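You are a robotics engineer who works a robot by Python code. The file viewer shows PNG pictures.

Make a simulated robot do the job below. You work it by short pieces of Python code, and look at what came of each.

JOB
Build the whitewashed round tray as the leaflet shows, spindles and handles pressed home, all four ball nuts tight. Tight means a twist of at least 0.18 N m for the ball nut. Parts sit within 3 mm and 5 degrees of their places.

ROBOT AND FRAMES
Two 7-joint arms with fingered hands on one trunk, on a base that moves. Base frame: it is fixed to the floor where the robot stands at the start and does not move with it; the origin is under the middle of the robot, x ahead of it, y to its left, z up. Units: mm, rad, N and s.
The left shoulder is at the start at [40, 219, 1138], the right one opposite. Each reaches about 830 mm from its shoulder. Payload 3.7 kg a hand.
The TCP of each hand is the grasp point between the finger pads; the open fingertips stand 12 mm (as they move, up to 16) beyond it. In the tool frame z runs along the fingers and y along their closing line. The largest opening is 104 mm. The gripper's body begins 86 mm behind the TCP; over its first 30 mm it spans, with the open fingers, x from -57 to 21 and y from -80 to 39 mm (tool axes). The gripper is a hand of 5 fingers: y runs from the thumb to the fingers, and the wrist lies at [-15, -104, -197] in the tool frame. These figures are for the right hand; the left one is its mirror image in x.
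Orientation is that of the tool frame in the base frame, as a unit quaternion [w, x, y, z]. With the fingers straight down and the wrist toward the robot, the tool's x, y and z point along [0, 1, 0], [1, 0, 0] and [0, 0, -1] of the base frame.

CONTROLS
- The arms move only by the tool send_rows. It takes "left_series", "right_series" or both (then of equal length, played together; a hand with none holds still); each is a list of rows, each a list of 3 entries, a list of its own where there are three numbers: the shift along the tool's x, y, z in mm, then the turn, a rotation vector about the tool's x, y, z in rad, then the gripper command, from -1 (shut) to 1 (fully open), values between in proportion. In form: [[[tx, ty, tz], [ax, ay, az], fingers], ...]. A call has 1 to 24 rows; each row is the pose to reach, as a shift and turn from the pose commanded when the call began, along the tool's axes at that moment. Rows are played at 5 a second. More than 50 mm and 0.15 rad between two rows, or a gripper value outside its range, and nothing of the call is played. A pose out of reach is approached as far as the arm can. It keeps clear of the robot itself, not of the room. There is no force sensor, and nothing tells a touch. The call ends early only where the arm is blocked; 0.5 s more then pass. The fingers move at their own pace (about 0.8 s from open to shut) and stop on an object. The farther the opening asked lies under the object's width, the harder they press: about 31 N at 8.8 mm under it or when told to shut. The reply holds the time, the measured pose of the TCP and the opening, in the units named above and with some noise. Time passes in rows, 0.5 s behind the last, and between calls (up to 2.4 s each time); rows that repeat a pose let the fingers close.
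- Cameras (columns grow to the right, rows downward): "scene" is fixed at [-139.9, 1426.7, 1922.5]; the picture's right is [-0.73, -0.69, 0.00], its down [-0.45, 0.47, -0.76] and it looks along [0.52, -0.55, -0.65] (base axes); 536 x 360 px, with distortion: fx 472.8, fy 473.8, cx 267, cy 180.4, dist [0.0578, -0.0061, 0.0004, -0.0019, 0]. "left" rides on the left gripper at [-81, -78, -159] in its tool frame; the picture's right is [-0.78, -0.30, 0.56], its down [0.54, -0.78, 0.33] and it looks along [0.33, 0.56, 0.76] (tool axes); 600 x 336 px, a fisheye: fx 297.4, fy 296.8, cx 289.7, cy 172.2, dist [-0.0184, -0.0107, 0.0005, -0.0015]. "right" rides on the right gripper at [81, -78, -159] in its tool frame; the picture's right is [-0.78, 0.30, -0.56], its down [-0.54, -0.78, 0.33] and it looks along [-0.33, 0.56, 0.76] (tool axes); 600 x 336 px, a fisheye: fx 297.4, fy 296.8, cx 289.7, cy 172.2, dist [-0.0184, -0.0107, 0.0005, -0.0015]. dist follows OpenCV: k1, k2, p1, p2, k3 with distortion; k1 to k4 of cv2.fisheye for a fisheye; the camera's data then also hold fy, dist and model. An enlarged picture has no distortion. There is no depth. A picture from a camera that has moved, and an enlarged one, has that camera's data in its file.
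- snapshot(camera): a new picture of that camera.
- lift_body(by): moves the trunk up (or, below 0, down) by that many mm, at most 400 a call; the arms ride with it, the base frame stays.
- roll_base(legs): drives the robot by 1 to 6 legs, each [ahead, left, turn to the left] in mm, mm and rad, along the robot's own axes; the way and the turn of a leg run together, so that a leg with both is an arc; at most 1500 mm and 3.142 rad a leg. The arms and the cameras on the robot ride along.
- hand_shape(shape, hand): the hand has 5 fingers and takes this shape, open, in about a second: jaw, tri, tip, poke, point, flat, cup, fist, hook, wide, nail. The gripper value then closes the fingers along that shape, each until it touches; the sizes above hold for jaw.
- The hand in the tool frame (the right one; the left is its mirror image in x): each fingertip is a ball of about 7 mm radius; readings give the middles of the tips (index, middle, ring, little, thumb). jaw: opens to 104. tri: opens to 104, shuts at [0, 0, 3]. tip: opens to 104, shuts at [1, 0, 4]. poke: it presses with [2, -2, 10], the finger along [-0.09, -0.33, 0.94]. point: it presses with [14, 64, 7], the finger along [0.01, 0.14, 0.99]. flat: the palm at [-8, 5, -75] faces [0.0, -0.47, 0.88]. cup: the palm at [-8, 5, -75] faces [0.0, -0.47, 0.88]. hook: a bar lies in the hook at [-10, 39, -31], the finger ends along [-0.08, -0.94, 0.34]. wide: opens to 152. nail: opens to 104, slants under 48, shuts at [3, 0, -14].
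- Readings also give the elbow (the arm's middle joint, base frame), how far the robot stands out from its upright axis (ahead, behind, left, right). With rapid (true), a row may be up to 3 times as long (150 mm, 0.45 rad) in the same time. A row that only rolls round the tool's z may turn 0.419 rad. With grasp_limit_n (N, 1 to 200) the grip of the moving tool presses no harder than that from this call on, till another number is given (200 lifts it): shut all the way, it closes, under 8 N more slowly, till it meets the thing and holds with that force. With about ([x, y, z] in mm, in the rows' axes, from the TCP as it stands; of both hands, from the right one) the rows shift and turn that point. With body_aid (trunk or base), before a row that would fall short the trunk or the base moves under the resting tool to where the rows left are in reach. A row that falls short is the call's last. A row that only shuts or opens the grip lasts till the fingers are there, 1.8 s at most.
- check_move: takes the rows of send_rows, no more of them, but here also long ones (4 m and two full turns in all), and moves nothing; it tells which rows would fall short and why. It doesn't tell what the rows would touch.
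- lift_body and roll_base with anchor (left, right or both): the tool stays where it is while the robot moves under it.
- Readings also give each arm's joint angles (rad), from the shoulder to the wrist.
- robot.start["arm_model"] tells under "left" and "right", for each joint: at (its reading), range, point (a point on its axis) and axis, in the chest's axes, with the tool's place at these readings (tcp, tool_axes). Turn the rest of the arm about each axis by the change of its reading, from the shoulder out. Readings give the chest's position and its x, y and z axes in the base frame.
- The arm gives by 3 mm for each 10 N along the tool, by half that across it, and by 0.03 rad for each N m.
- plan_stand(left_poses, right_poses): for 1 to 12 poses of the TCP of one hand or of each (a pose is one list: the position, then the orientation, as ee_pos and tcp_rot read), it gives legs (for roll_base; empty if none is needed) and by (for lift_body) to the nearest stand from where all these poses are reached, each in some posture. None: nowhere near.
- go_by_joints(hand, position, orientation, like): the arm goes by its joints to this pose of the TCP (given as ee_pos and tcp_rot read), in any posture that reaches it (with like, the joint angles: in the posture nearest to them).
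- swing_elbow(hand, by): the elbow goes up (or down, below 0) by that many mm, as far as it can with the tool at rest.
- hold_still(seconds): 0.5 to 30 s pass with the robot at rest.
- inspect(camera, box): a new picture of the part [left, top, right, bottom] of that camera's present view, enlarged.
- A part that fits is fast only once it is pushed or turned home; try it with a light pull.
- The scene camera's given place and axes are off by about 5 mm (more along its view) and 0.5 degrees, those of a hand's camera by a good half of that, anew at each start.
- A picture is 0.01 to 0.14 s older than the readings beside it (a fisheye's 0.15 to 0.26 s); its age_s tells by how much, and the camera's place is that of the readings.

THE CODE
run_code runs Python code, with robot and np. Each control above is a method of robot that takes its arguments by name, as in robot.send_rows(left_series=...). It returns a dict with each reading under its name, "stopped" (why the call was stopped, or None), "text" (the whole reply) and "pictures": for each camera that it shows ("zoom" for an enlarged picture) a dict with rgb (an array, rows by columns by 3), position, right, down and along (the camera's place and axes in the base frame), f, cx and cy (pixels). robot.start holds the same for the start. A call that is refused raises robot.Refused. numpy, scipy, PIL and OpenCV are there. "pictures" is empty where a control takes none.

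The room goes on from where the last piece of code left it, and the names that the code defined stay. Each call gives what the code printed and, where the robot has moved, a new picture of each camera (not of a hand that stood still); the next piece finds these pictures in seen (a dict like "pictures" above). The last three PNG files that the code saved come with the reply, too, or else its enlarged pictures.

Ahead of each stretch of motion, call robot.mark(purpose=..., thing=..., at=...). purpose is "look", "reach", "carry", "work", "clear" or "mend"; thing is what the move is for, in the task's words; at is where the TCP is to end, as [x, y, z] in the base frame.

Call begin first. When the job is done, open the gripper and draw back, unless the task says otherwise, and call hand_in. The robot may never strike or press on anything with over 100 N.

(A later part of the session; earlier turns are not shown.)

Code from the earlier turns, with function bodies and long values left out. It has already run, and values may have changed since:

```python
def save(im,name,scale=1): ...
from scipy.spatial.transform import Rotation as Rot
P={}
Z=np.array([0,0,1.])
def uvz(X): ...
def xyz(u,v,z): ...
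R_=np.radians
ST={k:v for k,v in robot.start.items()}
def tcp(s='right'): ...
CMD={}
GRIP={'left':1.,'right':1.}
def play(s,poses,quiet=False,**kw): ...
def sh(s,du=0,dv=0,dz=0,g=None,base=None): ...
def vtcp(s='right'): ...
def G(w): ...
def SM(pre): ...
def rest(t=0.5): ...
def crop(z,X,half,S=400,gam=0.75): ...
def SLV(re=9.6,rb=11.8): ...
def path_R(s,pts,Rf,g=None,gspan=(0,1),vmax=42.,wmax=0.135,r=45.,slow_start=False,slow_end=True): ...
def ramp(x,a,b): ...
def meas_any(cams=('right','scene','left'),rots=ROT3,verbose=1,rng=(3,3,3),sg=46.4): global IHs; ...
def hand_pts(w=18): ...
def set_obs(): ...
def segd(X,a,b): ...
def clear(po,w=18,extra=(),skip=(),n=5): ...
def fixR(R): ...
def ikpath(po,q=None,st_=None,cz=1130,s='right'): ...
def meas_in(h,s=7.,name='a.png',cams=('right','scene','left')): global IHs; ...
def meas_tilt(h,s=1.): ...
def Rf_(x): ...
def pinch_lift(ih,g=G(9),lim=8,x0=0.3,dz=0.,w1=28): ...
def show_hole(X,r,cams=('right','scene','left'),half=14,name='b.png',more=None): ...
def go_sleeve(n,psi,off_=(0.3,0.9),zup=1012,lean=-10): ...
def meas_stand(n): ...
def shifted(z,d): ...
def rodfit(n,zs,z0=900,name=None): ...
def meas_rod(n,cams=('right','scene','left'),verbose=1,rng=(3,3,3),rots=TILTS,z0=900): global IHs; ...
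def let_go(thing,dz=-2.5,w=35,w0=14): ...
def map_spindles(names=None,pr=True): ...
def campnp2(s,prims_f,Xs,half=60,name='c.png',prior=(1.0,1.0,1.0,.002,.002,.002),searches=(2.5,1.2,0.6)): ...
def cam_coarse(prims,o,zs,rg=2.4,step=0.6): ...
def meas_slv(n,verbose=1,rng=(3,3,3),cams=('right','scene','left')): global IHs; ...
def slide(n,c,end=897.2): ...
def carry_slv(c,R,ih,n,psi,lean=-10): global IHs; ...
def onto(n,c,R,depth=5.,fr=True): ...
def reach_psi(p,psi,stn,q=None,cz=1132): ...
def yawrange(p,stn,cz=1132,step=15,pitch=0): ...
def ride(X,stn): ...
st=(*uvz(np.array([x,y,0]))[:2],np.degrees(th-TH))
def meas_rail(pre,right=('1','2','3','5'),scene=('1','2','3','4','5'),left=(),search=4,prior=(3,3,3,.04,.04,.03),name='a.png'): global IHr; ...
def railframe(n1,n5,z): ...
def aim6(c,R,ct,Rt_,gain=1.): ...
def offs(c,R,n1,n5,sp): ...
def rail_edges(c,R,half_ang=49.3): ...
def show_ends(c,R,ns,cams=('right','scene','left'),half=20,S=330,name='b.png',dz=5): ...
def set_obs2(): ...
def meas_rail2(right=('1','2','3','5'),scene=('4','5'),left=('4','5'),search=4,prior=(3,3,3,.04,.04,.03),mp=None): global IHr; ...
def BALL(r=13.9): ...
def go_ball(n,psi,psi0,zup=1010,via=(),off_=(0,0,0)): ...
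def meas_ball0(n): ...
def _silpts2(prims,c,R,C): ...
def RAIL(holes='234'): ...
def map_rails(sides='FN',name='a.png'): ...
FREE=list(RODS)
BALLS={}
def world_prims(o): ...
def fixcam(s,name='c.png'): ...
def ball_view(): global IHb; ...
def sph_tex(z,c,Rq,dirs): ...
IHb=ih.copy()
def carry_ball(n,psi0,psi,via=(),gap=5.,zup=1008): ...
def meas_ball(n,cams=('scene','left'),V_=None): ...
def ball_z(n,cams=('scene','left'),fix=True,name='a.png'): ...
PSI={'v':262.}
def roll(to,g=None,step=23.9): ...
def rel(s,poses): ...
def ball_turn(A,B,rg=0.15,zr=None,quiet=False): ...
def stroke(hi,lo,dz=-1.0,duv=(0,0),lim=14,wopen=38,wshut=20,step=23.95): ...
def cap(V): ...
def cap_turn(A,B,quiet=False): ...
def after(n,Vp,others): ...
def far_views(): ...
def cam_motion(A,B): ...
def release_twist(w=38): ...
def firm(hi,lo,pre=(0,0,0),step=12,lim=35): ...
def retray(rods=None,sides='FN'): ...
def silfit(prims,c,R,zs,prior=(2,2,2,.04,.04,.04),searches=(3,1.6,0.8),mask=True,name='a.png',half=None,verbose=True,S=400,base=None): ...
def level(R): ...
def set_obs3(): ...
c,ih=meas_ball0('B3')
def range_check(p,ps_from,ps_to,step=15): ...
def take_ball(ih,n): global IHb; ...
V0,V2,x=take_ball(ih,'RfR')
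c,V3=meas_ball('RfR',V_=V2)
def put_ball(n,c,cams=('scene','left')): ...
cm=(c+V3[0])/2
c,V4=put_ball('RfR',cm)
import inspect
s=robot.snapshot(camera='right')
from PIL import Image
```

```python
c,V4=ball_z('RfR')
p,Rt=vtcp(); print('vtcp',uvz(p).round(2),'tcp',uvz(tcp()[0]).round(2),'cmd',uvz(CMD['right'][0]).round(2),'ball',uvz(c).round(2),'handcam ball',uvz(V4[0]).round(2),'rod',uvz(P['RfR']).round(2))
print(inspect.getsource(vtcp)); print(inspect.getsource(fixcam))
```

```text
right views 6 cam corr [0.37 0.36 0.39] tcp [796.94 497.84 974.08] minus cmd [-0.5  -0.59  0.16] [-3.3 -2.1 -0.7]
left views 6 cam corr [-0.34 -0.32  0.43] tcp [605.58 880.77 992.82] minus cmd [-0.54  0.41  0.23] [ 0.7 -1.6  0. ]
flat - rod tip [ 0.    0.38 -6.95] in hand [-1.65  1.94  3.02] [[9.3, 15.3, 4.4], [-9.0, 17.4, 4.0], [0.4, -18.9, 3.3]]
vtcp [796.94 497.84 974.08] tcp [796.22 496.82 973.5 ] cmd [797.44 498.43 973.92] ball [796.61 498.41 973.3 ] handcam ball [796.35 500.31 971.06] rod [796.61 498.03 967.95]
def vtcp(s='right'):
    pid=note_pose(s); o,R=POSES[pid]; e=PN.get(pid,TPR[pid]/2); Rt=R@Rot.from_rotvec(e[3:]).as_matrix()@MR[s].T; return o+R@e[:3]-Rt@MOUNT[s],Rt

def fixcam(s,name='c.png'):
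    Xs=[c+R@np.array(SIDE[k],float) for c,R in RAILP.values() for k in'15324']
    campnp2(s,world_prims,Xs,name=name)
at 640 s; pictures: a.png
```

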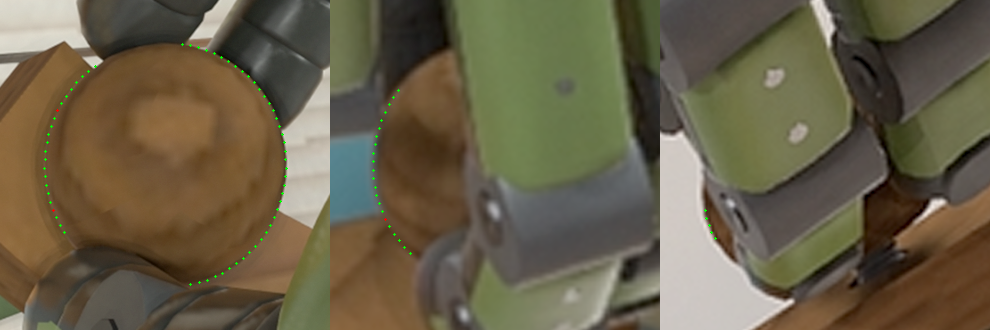

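```python
robot.mark(purpose='work',thing='ball nut',at=[float(x) for x in CMD['right'][0]])
play('right',roll(-95,step=23.95,g=G(20)),grasp_limit_n=14); PSI['v']=-95; rest()
c,V5=after('RfR',V4,['RfL','RnL'])
p,Rt=vtcp(); print('vtcp',uvz(p).round(2),'cmd',uvz(CMD['right'][0]).round(2),'ball',uvz(c).round(2))
```

```text
t=642.8 right cmd [797.4 498.4 973.9] psi -95.0 err [-0.8 -1.2  0.8] None rot [-0. -2. -7.] open 21.1 
tray moved [-0.1   0.07 -0.  ] mrad 0.1
right views 2 cam corr [0.62 0.5  0.46] tcp [796.79 498.78 975.27] minus cmd [-0.65  0.35  1.36] [ 1.8 -0.5 -8.3]
left views 6 cam corr [-0.15 -0.81  0.27] tcp [605.85 880.85 992.54] minus cmd [-0.27  0.49 -0.05] [ 0.4 -1.6 -0.4]
flat - rod tip [-0.19  0.4  -7.22] in hand [ 0.36 -0.31  0.99] [[8.7, 16.9, 3.5], [-9.0, 17.4, 4.0], [1.3, -19.8, 3.5]]
ball turned clockwise by 183.7 deg (mod 360), match 0.37
yaw minus cmd mrad -8.3
vtcp [796.79 498.78 975.27] cmd [797.44 498.43 973.92] ball [796.42 498.43 973.02]
at 643 s; pictures: scene, right, a.png
```

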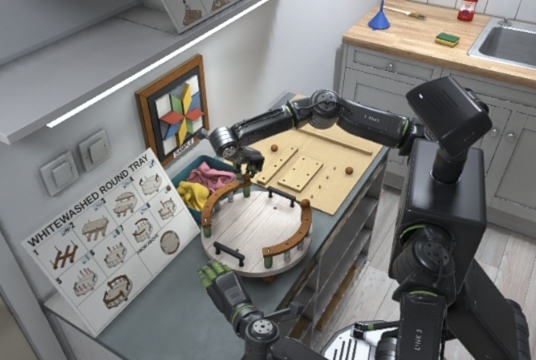

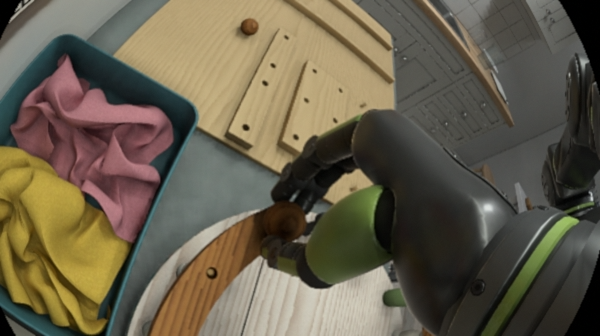

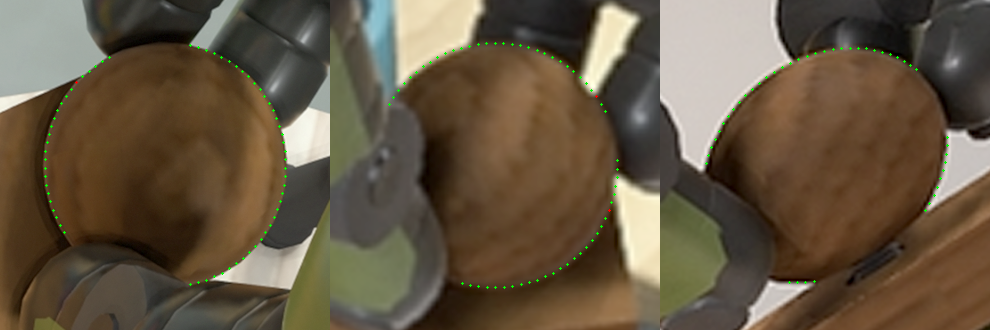

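```python
stroke(144,-95,dz=1.8,duv=(-0.2,0))
c,V6=after('RfR',V5,['RfL','RnL'])
p,Rt=vtcp(); print('vtcp',uvz(p).round(2),'cmd',uvz(CMD['right'][0]).round(2),'ball',uvz(c).round(2))
```

```text
t=650.5 right cmd [797.2 498.4 975.7] psi -95.0 err [-0.7 -0.   0.9] None rot [-3. -4.  5.] open 21.2 
tray moved [-0.15  0.07 -0.  ] mrad -0.2
right views 2 cam corr [-0.56 -0.07  0.73] tcp [796.45 499.28 977.16] minus cmd [-0.79  0.84  1.44] [3.5 0.6 2.3]
left views 6 cam corr [-0.17 -0.45  0.15] tcp [605.51 880.7  992.67] minus cmd [-0.61  0.34  0.07] [ 0.3 -1.6 -0. ]
flat - rod tip [-0.1   0.35 -7.87] in hand [ 0.98 -0.01  3.06] [[8.7, 16.9, 3.5], [-9.1, 17.5, 2.9], [0.8, -18.8, 3.6]]
ball turned clockwise by 357.2 deg (mod 360), match 0.54
yaw minus cmd mrad 2.3
vtcp [796.45 499.28 977.16] cmd [797.24 498.43 975.72] ball [796.5  498.39 972.38]
at 651 s; pictures: scene, a.png
```

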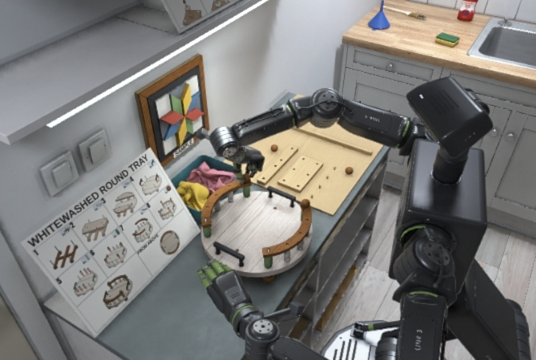

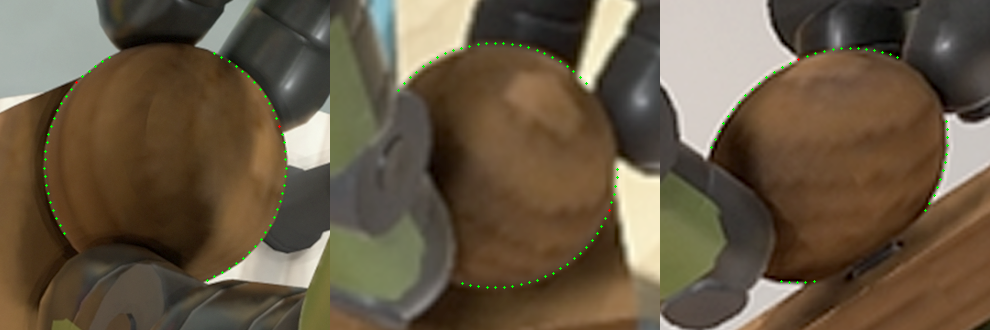

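```python
def stroke2(hi,lo,phi,plo,lim=14,wopen=38,wshut=20,step=23.95,opened=False):
    """open, wind back to hi (ending at phi), close, turn to lo (ending at plo); phi, plo in counter frame"""
    p0,R0=CMD['right']; ps=PSI['v']; A=xyz(*phi); B=xyz(*plo); po=[]
    if not opened: po.append((p0.copy(),R0,G(wopen)))
    n=int(np.ceil(abs(hi-ps)/23.95-1e-6))
    Rz=lambda d:R0@Rot.from_rotvec([0,0,-R_(d)]).as_matrix()
    po+=[(p0+(A-p0)*k/n,Rz((hi-ps)*k/n),G(wopen)) for k in range(1,n+1)]
    po.append((A.copy(),Rz(hi-ps),G(wshut)))
    m=int(np.ceil(abs(hi-lo)/step-1e-6))
    po+=[(A+(B-A)*k/m,Rz(hi-ps+(lo-hi)*k/m),G(wshut)) for k in range(1,m+1)]
    return po
po=stroke2(144,-95,(797.1,498.9,975.4),(797.3,497.8,973.7))
print(len(po)); 
try: print(robot.check_move(right_series=rel('right',po))['text'][:300])
except Exception as e: print(e)
```

```text
22
every row is in reach
right fingertips at the last pose, as now bent (base frame): [[687.0, 635.0, 969.0], [669.0, 632.0, 970.0], [651.0, 653.0, 1038.0], [639.0, 652.0, 1043.0], [675.0, 670.0, 971.0]]
at 651 s; pictures: scene
```

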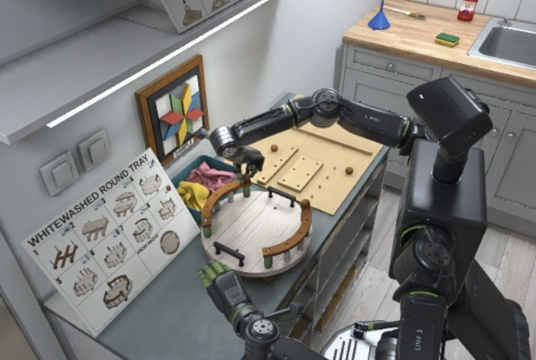

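```python
def run2(hi,lo,phi,plo,lim=14,**kw):
    po=stroke2(hi,lo,phi,plo,**kw)
    try:
        play('right',po,grasp_limit_n=lim); PSI['v']=lo; rest()
    except robot.Refused as e:
        print('refused',str(e)[:200]); return False
    return True
ok=run2(144,-95,(797.1,498.9,975.4),(797.3,497.8,973.7))
if not ok:
    d=np.array([797.2,498.3,974.5])-uvz(CMD['right'][0]); stroke(144,-95,dz=d[2],duv=d[:2])
c,V7=after('RfR',V6,['RfL','RnL'])
p,Rt=vtcp(); print('vtcp',uvz(p).round(2),'cmd',uvz(CMD['right'][0]).round(2),'ball',uvz(c).round(2))
```

```text
t=658.4 right cmd [797.3 497.8 973.7] psi -95.0 err [-1.  -0.3  0.6] None rot [0. 0. 1.] open 22.4 
tray moved [-0.16  0.03 -0.  ] mrad -0.3
right views 2 cam corr [-0.26  0.67  0.4 ] tcp [796.   498.57 975.42] minus cmd [-1.3   0.77  1.72] [-0.4  1.5  2.2]
left views 6 cam corr [-0.14 -0.44  0.09] tcp [605.3  880.96 992.69] minus cmd [-0.82  0.6   0.09] [-0.  -1.8  0.3]
flat - rod tip [-0.18  0.31 -8.58] in hand [ 1.27 -0.65  2.1 ] [[9.6, 17.1, 2.6], [-8.8, 15.5, 3.9], [1.1, -20.3, 3.4]]
ball turned clockwise by 0.8 deg (mod 360), match 0.63
yaw minus cmd mrad 2.2
vtcp [796.   498.57 975.42] cmd [797.3 497.8 973.7] ball [796.43 498.35 971.66]
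at 659 s; pictures: scene, a.png
```

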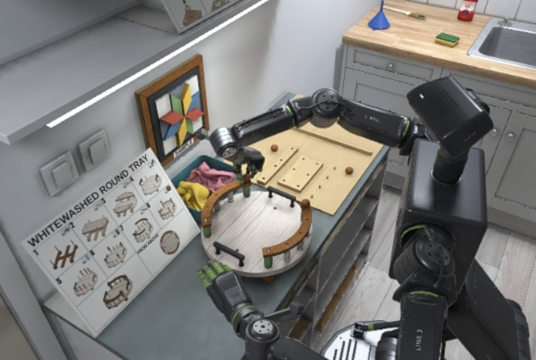

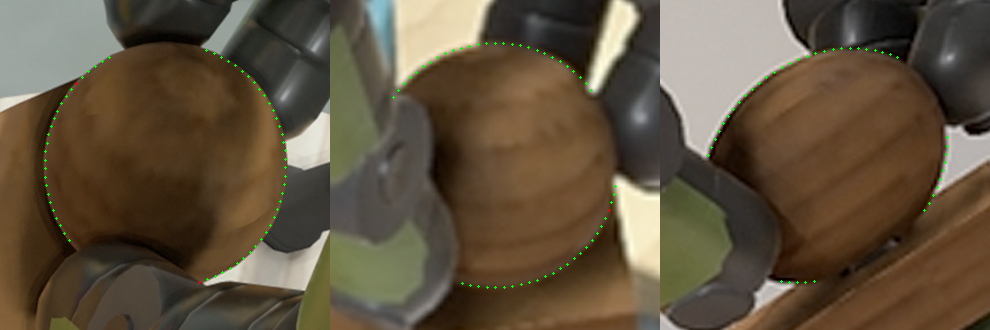

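```python
run2(144,-95,(797.1,498.9,974.7),(797.5,497.7,972.9))
c,V8=after('RfR',V7,['RfL','RnL'])
assert -9.5<c[2]-12.3-P['RfR'][2]<-9.0
run2(144,-95,(797.1,498.9,974.1),(797.5,497.7,972.3))
c,V9=after('RfR',V8,['RfL','RnL'])
p,Rt=vtcp(); print('vtcp',uvz(p).round(2),'cmd',uvz(CMD['right'][0]).round(2),'ball',uvz(c).round(2))
```

```text
t=666.1 right cmd [797.5 497.7 972.9] psi -95.0 err [-0.3 -1.9  0.6] None rot [-3. -8.  1.] open 21.7 
tray moved [-0.11  0.06 -0.  ] mrad -0.0
right views 2 cam corr [-0.11  0.82  1.3 ] tcp [796.74 498.46 974.83] minus cmd [-0.76  0.76  1.93] [-2.3 -4.4 -0.6]
left views 6 cam corr [-0.33 -0.52  0.27] tcp [605.62 880.89 992.59] minus cmd [-0.5   0.53 -0.  ] [ 0.2 -1.7  0.1]
flat - rod tip [-0.06  0.39 -9.2 ] in hand [ 0.61 -0.89  2.23] [[8.6, 15.6, 3.1], [-9.0, 15.7, 2.7], [1.5, -18.6, 2.8]]
ball turned clockwise by 0.1 deg (mod 360), match 0.53
yaw minus cmd mrad -0.6
t=674.3 right cmd [797.5 497.7 972.3] psi -95.0 err [-2.6 -0.2  2.2] None rot [ 3. -5.  3.] open 22.6 
tray moved [-0.12  0.07 -0.  ] mrad -0.0
right views 2 cam corr [0.1  0.93 0.31] tcp [795.58 499.44 974.  ] minus cmd [-1.92  1.74  1.7 ] [ 3.7 -2.6  3.7]
left views 6 cam corr [-0.1  -0.25  0.02] tcp [605.39 881.2  992.44] minus cmd [-0.72  0.84 -0.16] [-0.2 -1.7  0.2]
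flat - rod tip [ -0.13   0.34 -10.01] in hand [1.56 0.33 2.61] [[8.3, 18.4, 4.1], [-8.4, 17.3, 3.4], [0.4, -18.6, 2.6]]
ball turned clockwise by 243.3 deg (mod 360), match 0.38
yaw minus cmd mrad 3.7
vtcp [795.58 499.44 974.  ] cmd [797.5 497.7 972.3] ball [796.48 498.38 970.24]
at 675 s; pictures: scene, a.png
```

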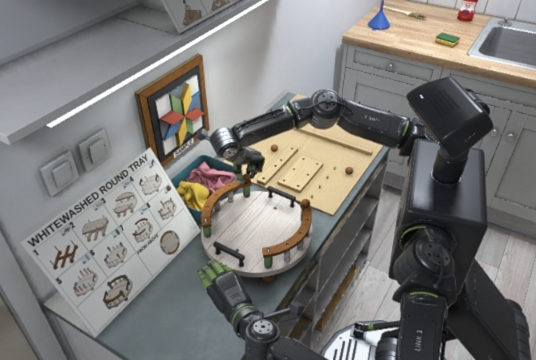

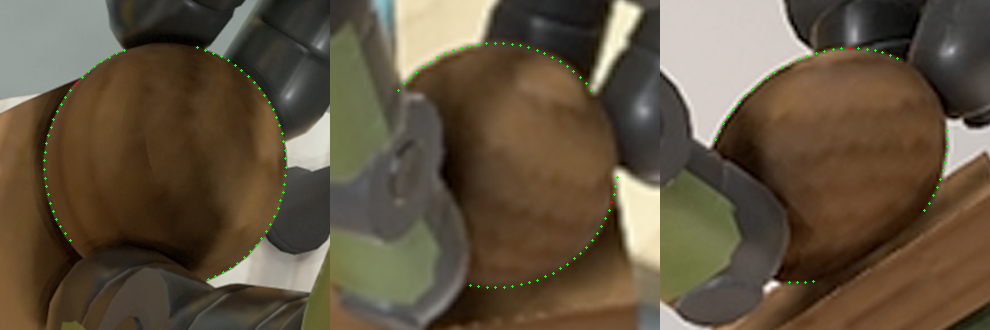

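```python
print(np.round(ST['right_joints'],2) if 'right_joints' in ST else [k for k in ST if 'right' in k])
run2(144,-71,(797.1,498.9,973.3),(797.4,497.8,971.9),lim=20)
c,V10=after('RfR',V9,['RfL','RnL'])
p,Rt=vtcp(); print('vtcp',uvz(p).round(2),'cmd',uvz(CMD['right'][0]).round(2),'ball',uvz(c).round(2))
save(np.hstack([crop(v[1],v[0],20,260) for v in(V6,V7,V8,V9,V10)]),'d.png')
```

```text
['right_ee_pos', 'right_tcp_rot', 'right_opening', 'right_shape', 'right_fingertips', 'right_joint angles', 'right_elbow', "right joints allow a turn about the tool's z of"]
t=681.7 right cmd [797.4 497.8 971.9] psi -71.0 err [-0.7 -0.1  1. ] None rot [ 6. -4. -3.] open 21.1 
tray moved [0.21 0.09 0.  ] mrad 1.0
right views 3 cam corr [0.03 0.47 1.38] tcp [795.93 498.78 973.97] minus cmd [-1.47  0.98  2.07] [2.4 0.7 1.5]
left views 6 cam corr [-0.24 -0.46  0.27] tcp [605.53 881.01 992.68] minus cmd [-0.59  0.64  0.08] [ 0.5 -1.8 -0.1]
flat - rod tip [ -0.12   0.23 -10.28] in hand [0.99 0.09 2.54] [[8.2, 17.3, 3.1], [-8.4, 17.3, 3.4], [0.9, -19.3, 2.9]]
ball turned clockwise by 206.0 deg (mod 360), match 0.57
yaw minus cmd mrad 1.5
vtcp [795.93 498.78 973.97] cmd [797.4 497.8 971.9] ball [796.48 498.27 969.97]
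at 682 s; pictures: scene, right, a.png, d.png
```

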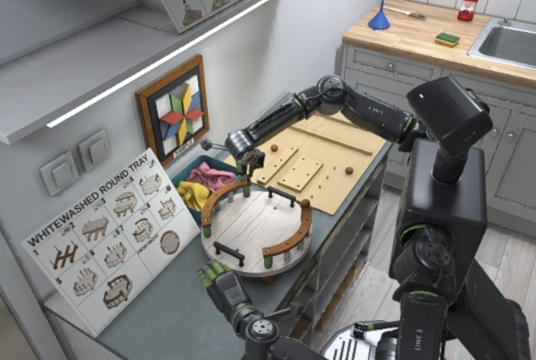

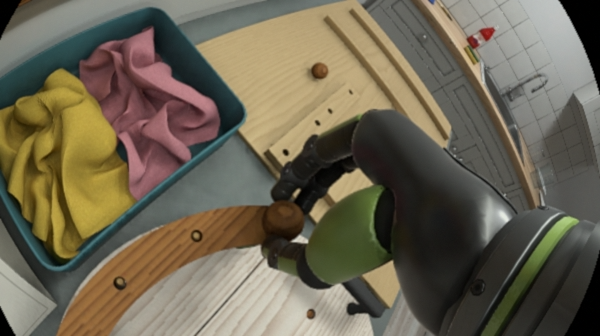

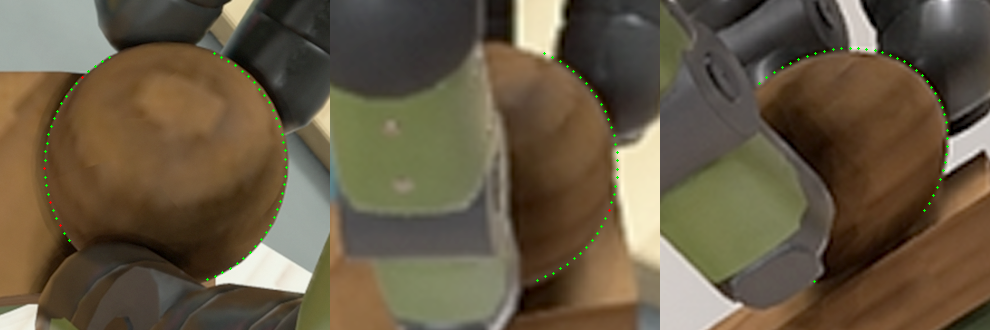

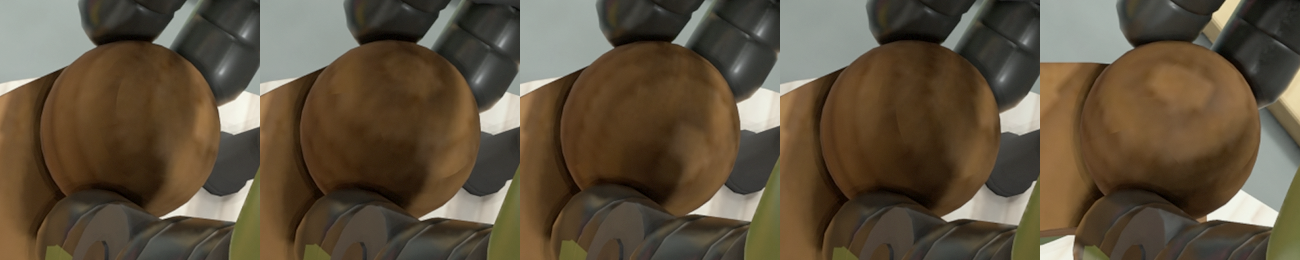

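```python
def wind(hi,phi,wopen=38):
    po=stroke2(hi,hi-1,phi,phi,wopen=wopen); k=[i for i,q in enumerate(po) if q[2]==G(20)][0]
    play('right',po[:k],quiet=True); PSI['v']=hi; rest()
def squeeze_turn(lo,phi,plo,lim=35,step=12,w=15):
    p0,R0=CMD['right']; ps=PSI['v']; A=xyz(*phi); B=xyz(*plo); m=int(np.ceil(abs(ps-lo)/step-1e-6))
    po=([(A.copy(),R0,GRIP['right'])] if np.linalg.norm(A-p0)>0.25 else [])+[(A.copy(),R0,G(w))]+[(A+(B-A)*k/m,R0@Rot.from_rotvec([0,0,-R_((lo-ps)*k/m)]).as_matrix(),G(w)) for k in range(1,m+1)]
    play('right',po,grasp_limit_n=lim); PSI['v']=lo; rest()
wind(130,(797.2,498.8,973.0))
c,V11=after('RfR',V10,['RfL','RnL'])
p,Rt=vtcp(); print('vtcp',uvz(p).round(2),'cmd',uvz(CMD['right'][0]).round(2),'ball',uvz(c).round(2),'in hand (all views)',(Rt.T@(c-p)).round(2))
print(np.round(ST['right_joint angles'],2))
```

```text
tray moved [0.11 0.02 0.  ] mrad 0.6
right views 3 cam corr [-0.02 -0.25  1.08] tcp [796.14 498.54 974.19] minus cmd [-1.06 -0.26  1.19] [ 1.   3.2 -0.4]
left views 6 cam corr [-0.3  -0.08  0.14] tcp [605.72 880.5  992.5 ] minus cmd [-0.4   0.14 -0.1 ] [ 0.5 -1.5 -0.2]
flat - rod tip [  0.2    0.45 -10.52] in hand [-0.3  -0.66  4.15] [[9.3, 26.1, 4.4], [-8.9, 25.5, 3.8], [-0.2, -27.6, 2.9]]
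ball turned clockwise by 0.6 deg (mod 360), match 0.73
yaw minus cmd mrad -0.4
vtcp [796.14 498.54 974.19] cmd [797.2 498.8 973. ] ball [796.8  498.48 969.73] in hand (all views) [-0.48 -0.48  4.46]
[ 1.59  0.36 -1.44  0.81  2.15 -1.66 -1.51]
at 686 s; pictures: scene, right, a.png
```

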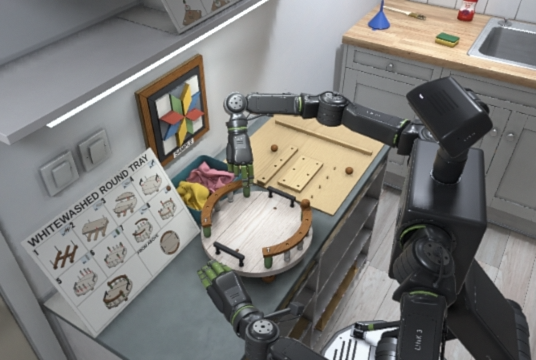

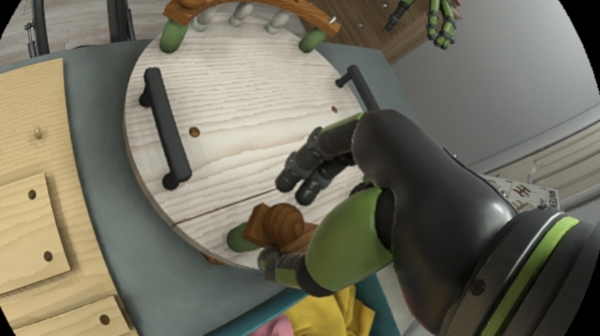

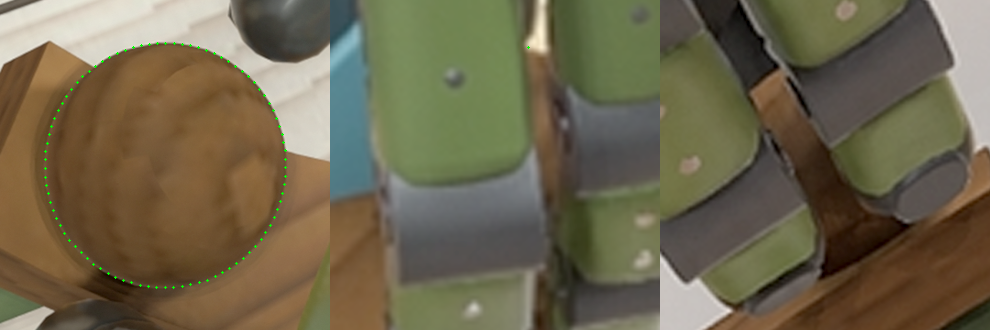

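```python
print(PSI,uvz(CMD['right'][0]).round(2),GRIP,uvz(tcp()[0]).round(2))
assert PSI['v']==130 and abs(GRIP['right']-G(38))<1e-6
squeeze_turn(0,(797.8,498.6,972.2),(797.6,498.1,971.7))
c,V12=after('RfR',V11,['RfL','RnL'])
p,Rt=vtcp(); print('vtcp',uvz(p).round(2),'cmd',uvz(CMD['right'][0]).round(2),'ball',uvz(c).round(2),'in hand (all views)',(Rt.T@(c-p)).round(2))
save(np.hstack([crop(v[1],v[0],20,300) for v in(V11,V12)]),'d.png')
```

```text
{'v': 130} [797.2 498.8 973. ] {'left': np.float64(1.0), 'right': -0.2692307692307693} [795.9  498.21 973.3 ]
t=689.5 right cmd [797.6 498.1 971.7] psi 0.0 err [-1.7 -1.6  0.9] None rot [ 1. -7.  0.] open 19.8 
tray moved [0.16 0.07 0.  ] mrad 0.9
right views 4 cam corr [-0.5   0.08 -0.8 ] tcp [796.31 497.37 972.16] minus cmd [-1.29 -0.73  0.46] [-0.7 -7.6  2.5]
left views 6 cam corr [-0.57  0.18 -0.14] tcp [605.49 880.66 992.63] minus cmd [-0.63  0.3   0.03] [-0.3 -1.3 -0.3]
flat - rod tip [  0.14   0.55 -10.87] in hand [0.66 1.11 3.87] [[8.6, 17.7, 4.3], [-8.4, 16.9, 4.4], [0.1, -18.1, 2.4]]
ball turned clockwise by 128.4 deg (mod 360), match 0.75
yaw minus cmd mrad 2.5
vtcp [796.31 497.37 972.16] cmd [797.6 498.1 971.7] ball [796.74 498.59 969.38] in hand (all views) [1.22 0.41 2.79]
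at 690 s; pictures: scene, right, a.png, d.png
```

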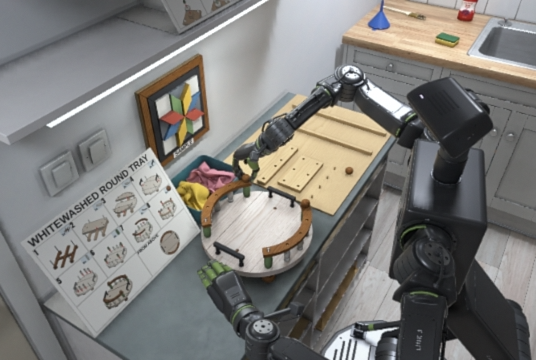

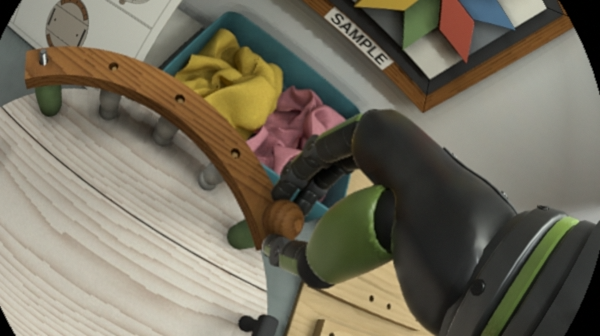

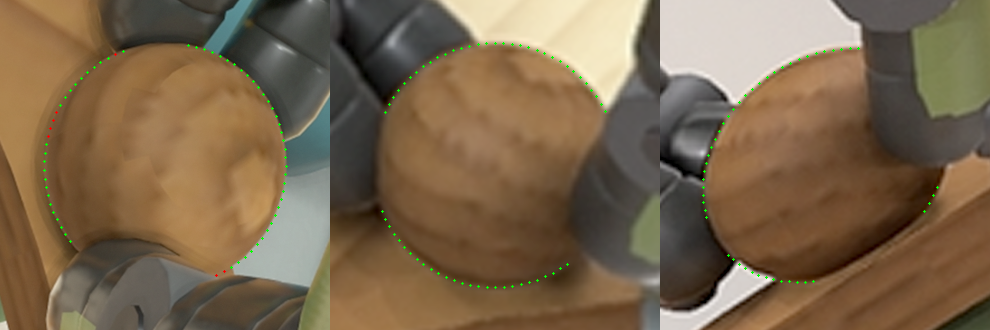

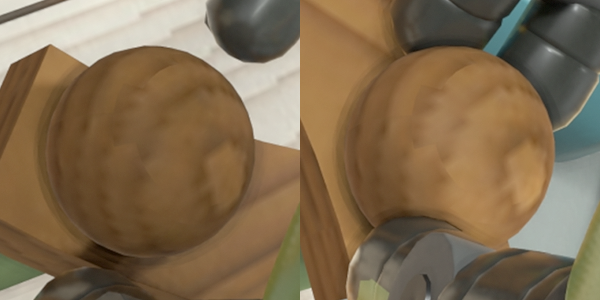

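```python
def turn_on(lo,plo,step=12,lim=35):
    p0,R0=CMD['right']; ps=PSI['v']; B=xyz(*plo); m=int(np.ceil(abs(ps-lo)/step-1e-6))
    po=[(p0+(B-p0)*k/m,R0@Rot.from_rotvec([0,0,-R_((lo-ps)*k/m)]).as_matrix(),GRIP['right']) for k in range(1,m+1)]
    play('right',po,grasp_limit_n=lim); PSI['v']=lo; rest()
def tell(c):
    p,Rt=vtcp(); print('vtcp',uvz(p).round(2),'cmd',uvz(CMD['right'][0]).round(2),'ball',uvz(c).round(2),'in hand (all views)',(Rt.T@(c-p)).round(2))
turn_on(-48,(797.9,498.4,971.5))
c,V13=after('RfR',V12,['RfL','RnL']); tell(c)
save(np.hstack([crop(v[1],v[0],20,300) for v in(V11,V12,V13)]),'d.png')
```

```text
t=691.3 right cmd [797.9 498.4 971.5] psi -48.0 err [-2.6  1.   0.1] None rot [ 1. -4.  4.] open 20.1 
tray moved [0.15 0.31 0.  ] mrad 1.2
right views 3 cam corr [-0.32 -0.06  0.92] tcp [795.55 499.03 972.84] minus cmd [-2.35  0.63  1.34] [-2.4 -3.4  4.3]
left views 6 cam corr [-0.32 -0.2  -0.56] tcp [605.55 880.36 992.23] minus cmd [-0.57  0.   -0.37] [-1.4 -1.6 -0.6]
flat - rod tip [ -0.11   0.21 -10.65] in hand [-0.49  1.79  4.12] [[8.5, 16.0, 3.3], [-9.3, 15.3, 4.8], [-1.4, -17.3, 1.5]]
ball turned clockwise by 42.1 deg (mod 360), match 0.80
yaw minus cmd mrad 4.3
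vtcp [795.55 499.03 972.84] cmd [797.9 498.4 971.5] ball [796.5  498.25 969.6 ] in hand (all views) [0.17 1.21 3.24]
at 692 s; pictures: scene, right, a.png, d.png
```

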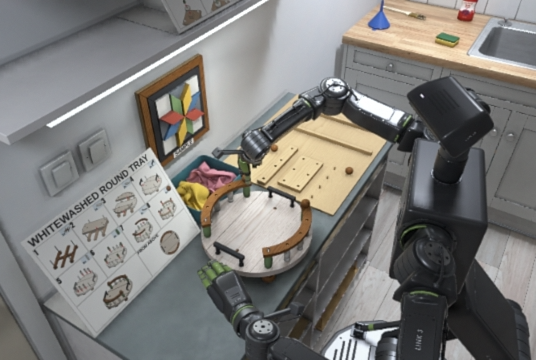

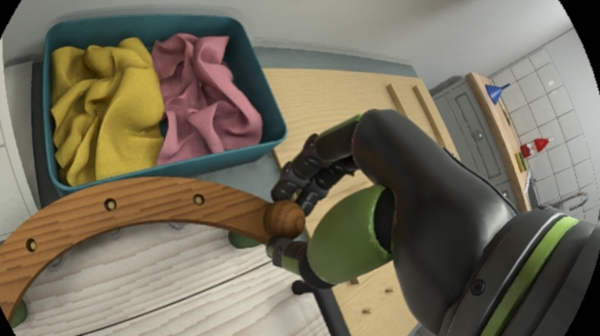

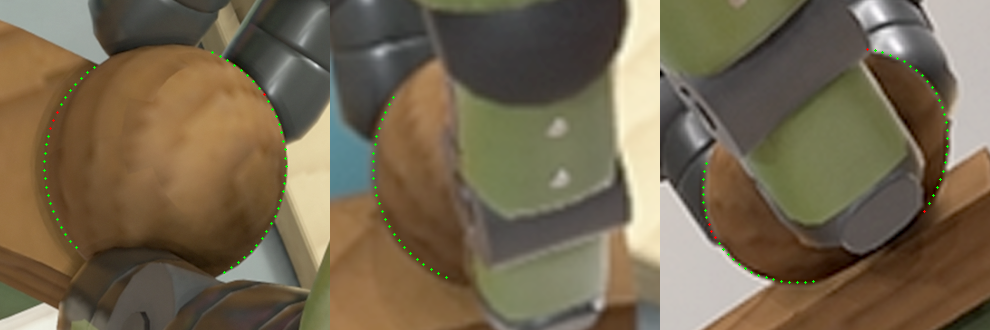

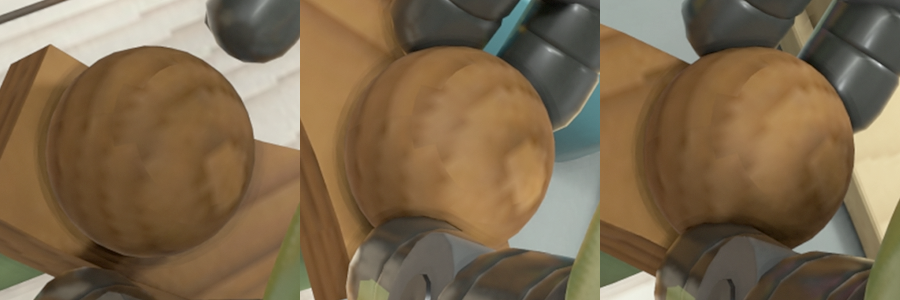

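```python
turn_on(-78,(798.0,497.9,971.3),step=10)
c,V14=after('RfR',V13,['RfL','RnL']); tell(c)
save(np.hstack([crop(v[1],v[0],20,300) for v in(V11,V12,V13,V14)]),'d.png')
```

```text
t=692.8 right cmd [798.  497.9 971.3] psi -78.0 err [-3.   1.3  0.1] None rot [-2.  2.  2.] open 20.4 
tray moved [0.42 0.17 0.  ] mrad 1.9
right views 3 cam corr [-0.17 -0.12  1.66] tcp [795.61 499.13 973.14] minus cmd [-2.39  1.23  1.84] [-3.5  0.8  9.6]
left views 6 cam corr [-0.29 -0.02 -0.62] tcp [605.76 880.42 992.07] minus cmd [-0.36  0.06 -0.53] [-1.6 -1.3 -1.2]
flat - rod tip [ -0.23   0.05 -10.89] in hand [0.71 1.04 3.34] [[9.4, 15.8, 3.4], [-8.8, 16.2, 3.5], [-1.5, -18.3, 2.3]]
ball turned clockwise by 31.1 deg (mod 360), match 0.58
yaw minus cmd mrad 9.6
vtcp [795.61 499.13 973.14] cmd [798.  497.9 971.3] ball [796.38 498.09 969.35] in hand (all views) [0.53 1.17 3.79]
at 693 s; pictures: scene, right, a.png, d.png
```

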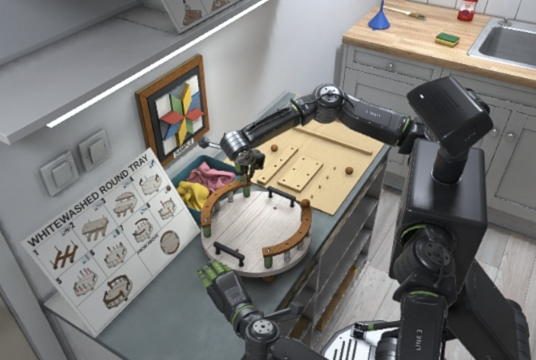

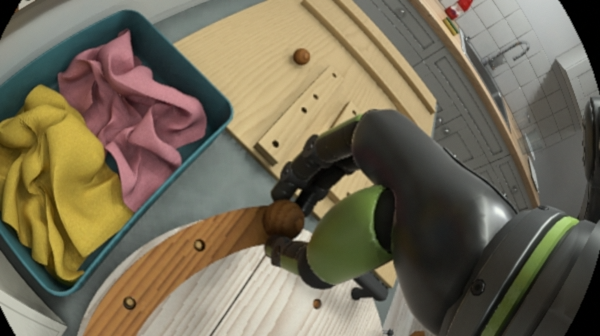

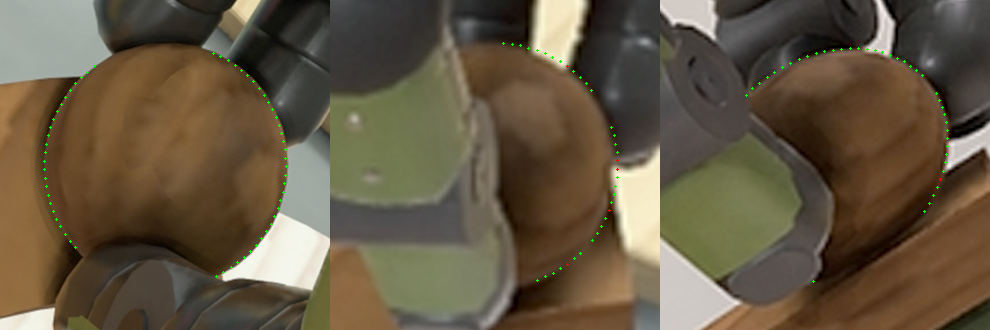

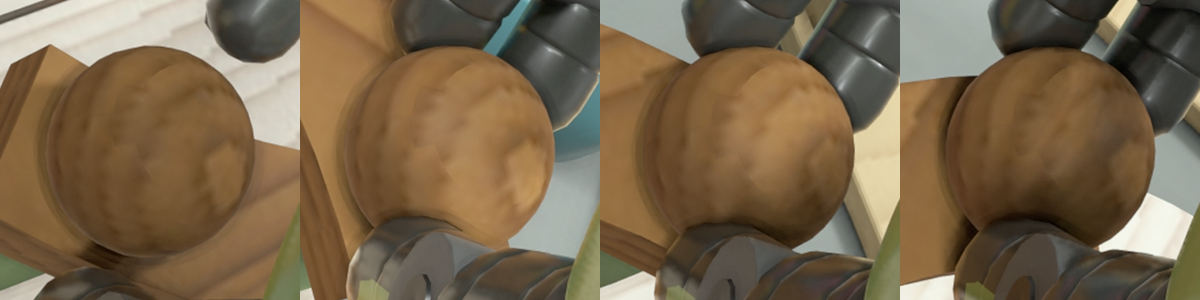

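```python
wind(18,(797.9,498.6,972.0))
c,V15=after('RfR',V14,['RfL','RnL']); tell(c)
```

```text
tray moved [0.44 0.1  0.  ] mrad 2.1
right views 4 cam corr [-0.36 -0.31  0.74] tcp [796.23 498.19 973.02] minus cmd [-1.67 -0.41  1.02] [-3.7 -3.5  3.5]
left views 6 cam corr [-0.31 -0.15 -0.58] tcp [605.85 880.3  992.29] minus cmd [-0.27 -0.06 -0.3 ] [-1.  -1.3 -0.4]
flat - rod tip [ -0.1    0.35 -10.92] in hand [ 0.54 -0.09  2.93] [[8.8, 26.8, 3.9], [-7.6, 25.9, 2.3], [0.3, -27.3, 2.5]]
ball turned clockwise by 0.6 deg (mod 360), match 0.68
yaw minus cmd mrad 3.5
vtcp [796.23 498.19 973.02] cmd [797.9 498.6 972. ] ball [796.5  498.39 969.32] in hand (all views) [0.12 0.32 3.7 ]
at 696 s; pictures: scene, right, a.png
```

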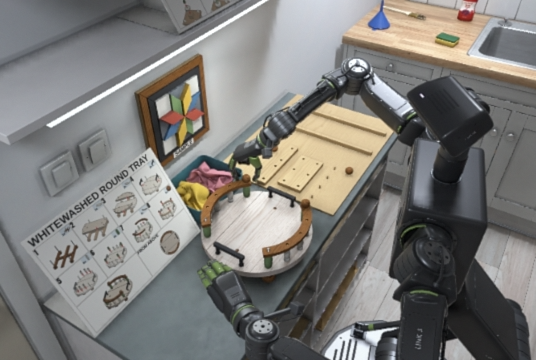

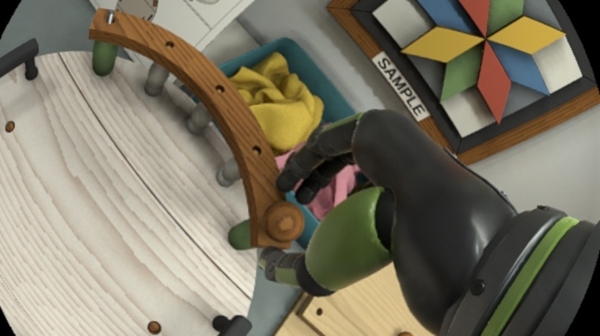

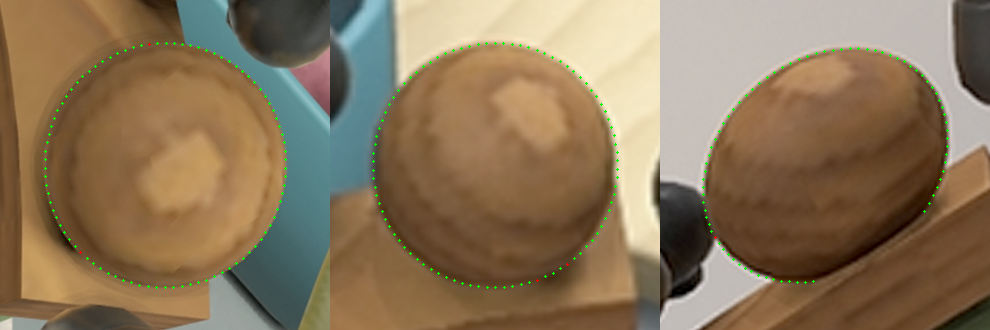

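```python
squeeze_turn(-30,(797.9,498.6,971.8),(798.3,498.4,971.5))
c,V16=after('RfR',V15,['RfL','RnL']); tell(c)
save(np.hstack([crop(v[1],v[0],20,300) for v in(V15,V16)]),'d.png')
```

```text
t=698.4 right cmd [798.3 498.4 971.5] psi -30.0 err [-2.6  0.1  2.6] None rot [ 2. -4.  2.] open 20.7 
tray moved [ 0.61 -0.03  0.  ] mrad 1.5
right views 3 cam corr [-0.49  1.12 -0.27] tcp [795.22 499.96 973.82] minus cmd [-3.08  1.56  2.32] [ 0.7 -2.7  6.2]
left views 6 cam corr [-0.67  0.03 -0.71] tcp [605.27 880.8  991.96] minus cmd [-0.84  0.44 -0.64] [-2.1 -1.5 -0.2]
flat - rod tip [ -0.31   0.24 -10.73] in hand [-0.74  1.38  3.7 ] [[9.8, 16.5, 3.4], [-9.7, 17.4, 2.9], [-0.5, -17.0, 1.5]]
ball turned clockwise by 29.6 deg (mod 360), match 0.94
yaw minus cmd mrad 6.2
vtcp [795.22 499.96 973.82] cmd [798.3 498.4 971.5] ball [796.29 498.27 969.52] in hand (all views) [-0.95  1.76  4.3 ]
at 699 s; pictures: scene, right, a.png, d.png
```

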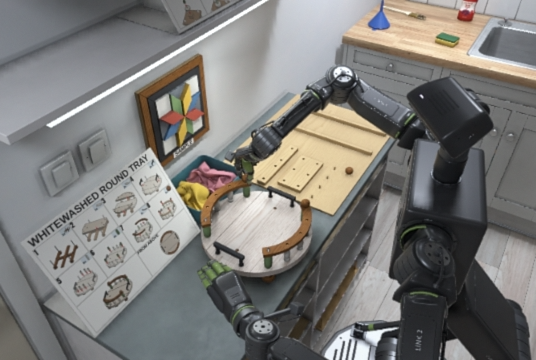

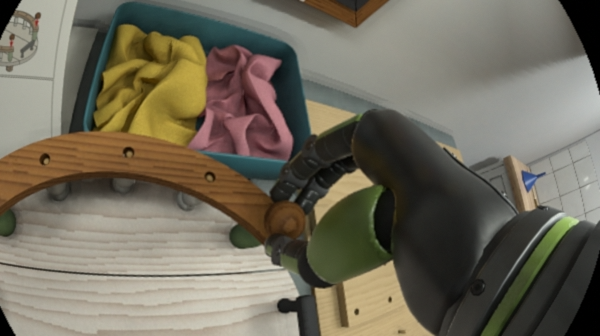

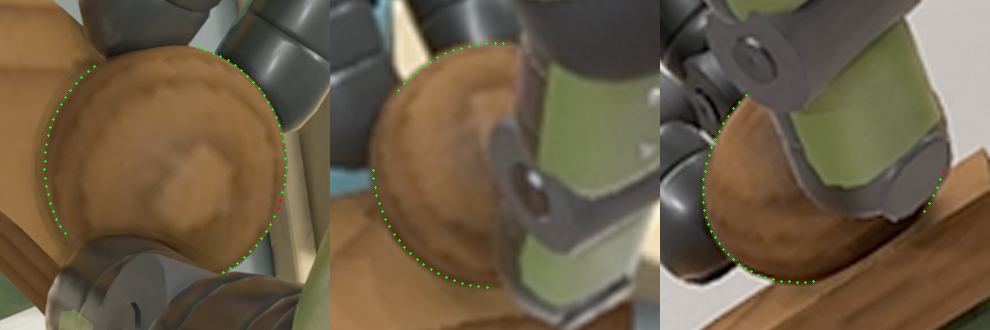

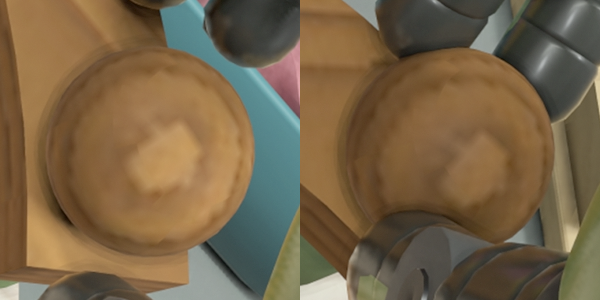

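```python
robot.mark(purpose='clear',thing='ball nut',at=[float(x) for x in CMD['right'][0]+40*Z])
x,V17=release_twist(); print(x)
c,_=ball_z('RfR'); tell(c)
FREE.remove('RfR'); BALLS['RfR']=c.copy(); set_obs3()
print(st)
```

```text
hand moved mm [ 0.58 -0.8  -2.41] mrad [-4.33  0.94 -4.15] sd [0.02 0.02 0.04 0.1  0.17 0.06] n 264 -> twist about 0.14 N m
ball turned clockwise by -0.6 deg (mod 360), match 0.96
readings [ 1.29 -0.17 -2.6 ] [-2.6  1.  -5.6] ball in open hand [-0.05  0.69  1.98]
[ 0.58 -0.8  -2.41 -4.33  0.94 -4.15]
right views 3 cam corr [-1.21  0.29 -0.13] tcp [795.72 498.8  971.62] minus cmd [-2.58  0.4   0.12] [-1.3 -1.7  2.5]
left views 6 cam corr [-0.49  0.1  -0.64] tcp [605.63 880.61 992.11] minus cmd [-0.49  0.25 -0.48] [-1.4 -1.1 -0.5]
flat - rod tip [ -0.21   0.31 -10.79] in hand [0.16 0.5  1.65] [[8.5, 26.2, 4.6], [-8.3, 26.2, 3.5], [0.0, -26.7, 3.0]]
vtcp [795.72 498.8  971.62] cmd [798.3 498.4 971.5] ball [796.39 498.34 969.45] in hand (all views) [-0.06  0.81  2.16]
(np.float64(228.01631147365865), np.float64(476.2670067325129), np.float64(13.516125321769605))
at 701 s; pictures: scene, right, a.png
```

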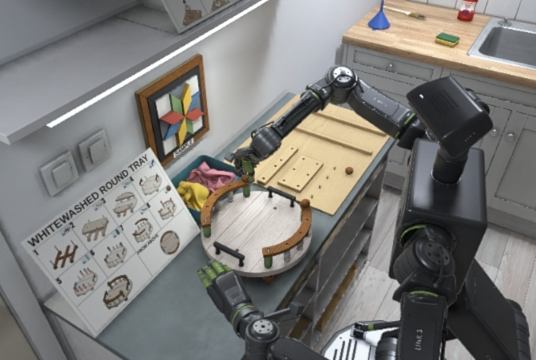

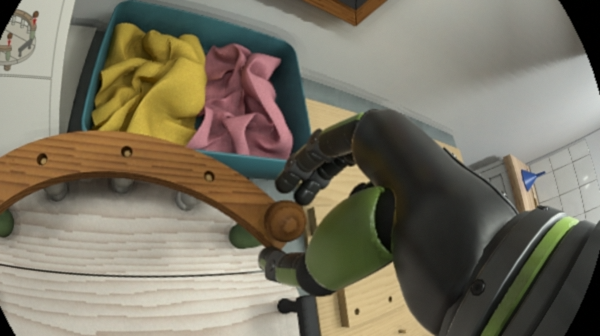

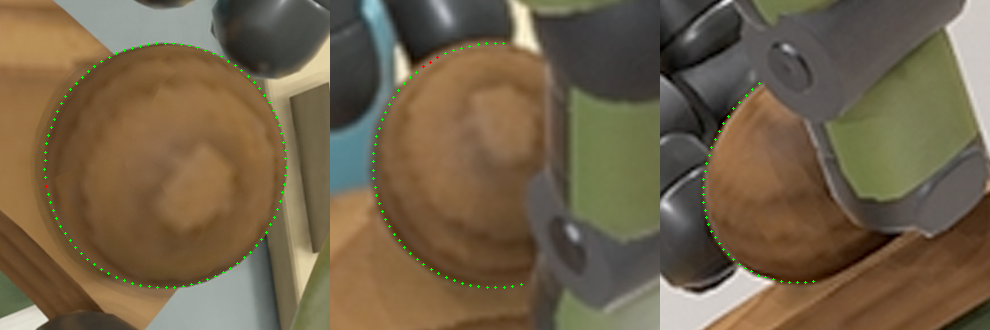

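```python
robot.mark(purpose='work',thing='ball nut',at=[float(x) for x in CMD['right'][0]])
p0,R0=CMD['right']; A=xyz(798.9,498.0,970.6); B=xyz(798.9,497.7,970.1)
po=[(A,R0,GRIP['right']),(A,R0,-1.0)]+[(A+(B-A)*k/6,R0@Rot.from_rotvec([0,0,R_(6*k)]).as_matrix(),-1.0) for k in range(1,7)]
r=play('right',po,grasp_limit_n=200); PSI['v']=-66
SER=[(r.get('time'),r['pictures'].get('right'),np.array(r['right_ee_pos']),np.array(r['right_tcp_rot']))]
print([k for k in r if 'time' in k or k=='t'], list(r['pictures']))
for i in range(4):
    s=robot.snapshot(camera='right'); SER.append((s.get('time'),s['pictures']['right'],None,None))
for t in(0.5,1.0):
    r=rest(t); s=robot.snapshot(camera='right'); SER.append((s.get('time'),s['pictures']['right'],np.array(r['right_ee_pos']),np.array(r['right_tcp_rot'])))
print([x[0] for x in SER],[x[1].get('age_s') if x[1] else None for x in SER])
c,V18=after('RfR',V17,['RfL','RnL']); tell(c)
save(np.hstack([crop(v[1],v[0],20,300) for v in(V17,V18)]),'d.png')
```

```text
t=703.6 right cmd [798.9 497.7 970.1] psi -66.0 err [-0.8 -0.1 -2. ] None rot [-6. -1. 10.] open 13.1 
[] []
[None, None, None, None, None, None, None] [None, 0.175, 0.175, 0.175, 0.175, 0.187, 0.167]
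tray moved [ 0.89  0.65 -0.  ] mrad 8.4
right views 3 cam corr [-0.61  1.07 -0.97] tcp [796.58 497.38 970.46] minus cmd [-2.32 -0.32  0.36] [ 0.2 -3.7  1.5]
left views 6 cam corr [-0.73 -0.12 -1.54] tcp [604.99 880.22 990.85] minus cmd [-1.13 -0.15 -1.75] [0.9 1.4 1. ]
flat - rod tip [ 0.53 -0.46 -9.57] in hand [ 0.22 -1.06  0.03] [[10.6, 6.1, 2.9], [-9.7, -5.5, -5.2], [1.3, 11.8, -8.4]]
ball turned clockwise by 346.1 deg (mod 360), match 0.23
yaw minus cmd mrad 1.5
vtcp [796.58 497.38 970.46] cmd [798.9 497.7 970.1] ball [797.13 497.58 970.67] in hand (all views) [ 0.59  0.04 -0.21]
at 705 s; pictures: scene, right, a.png, d.png
```

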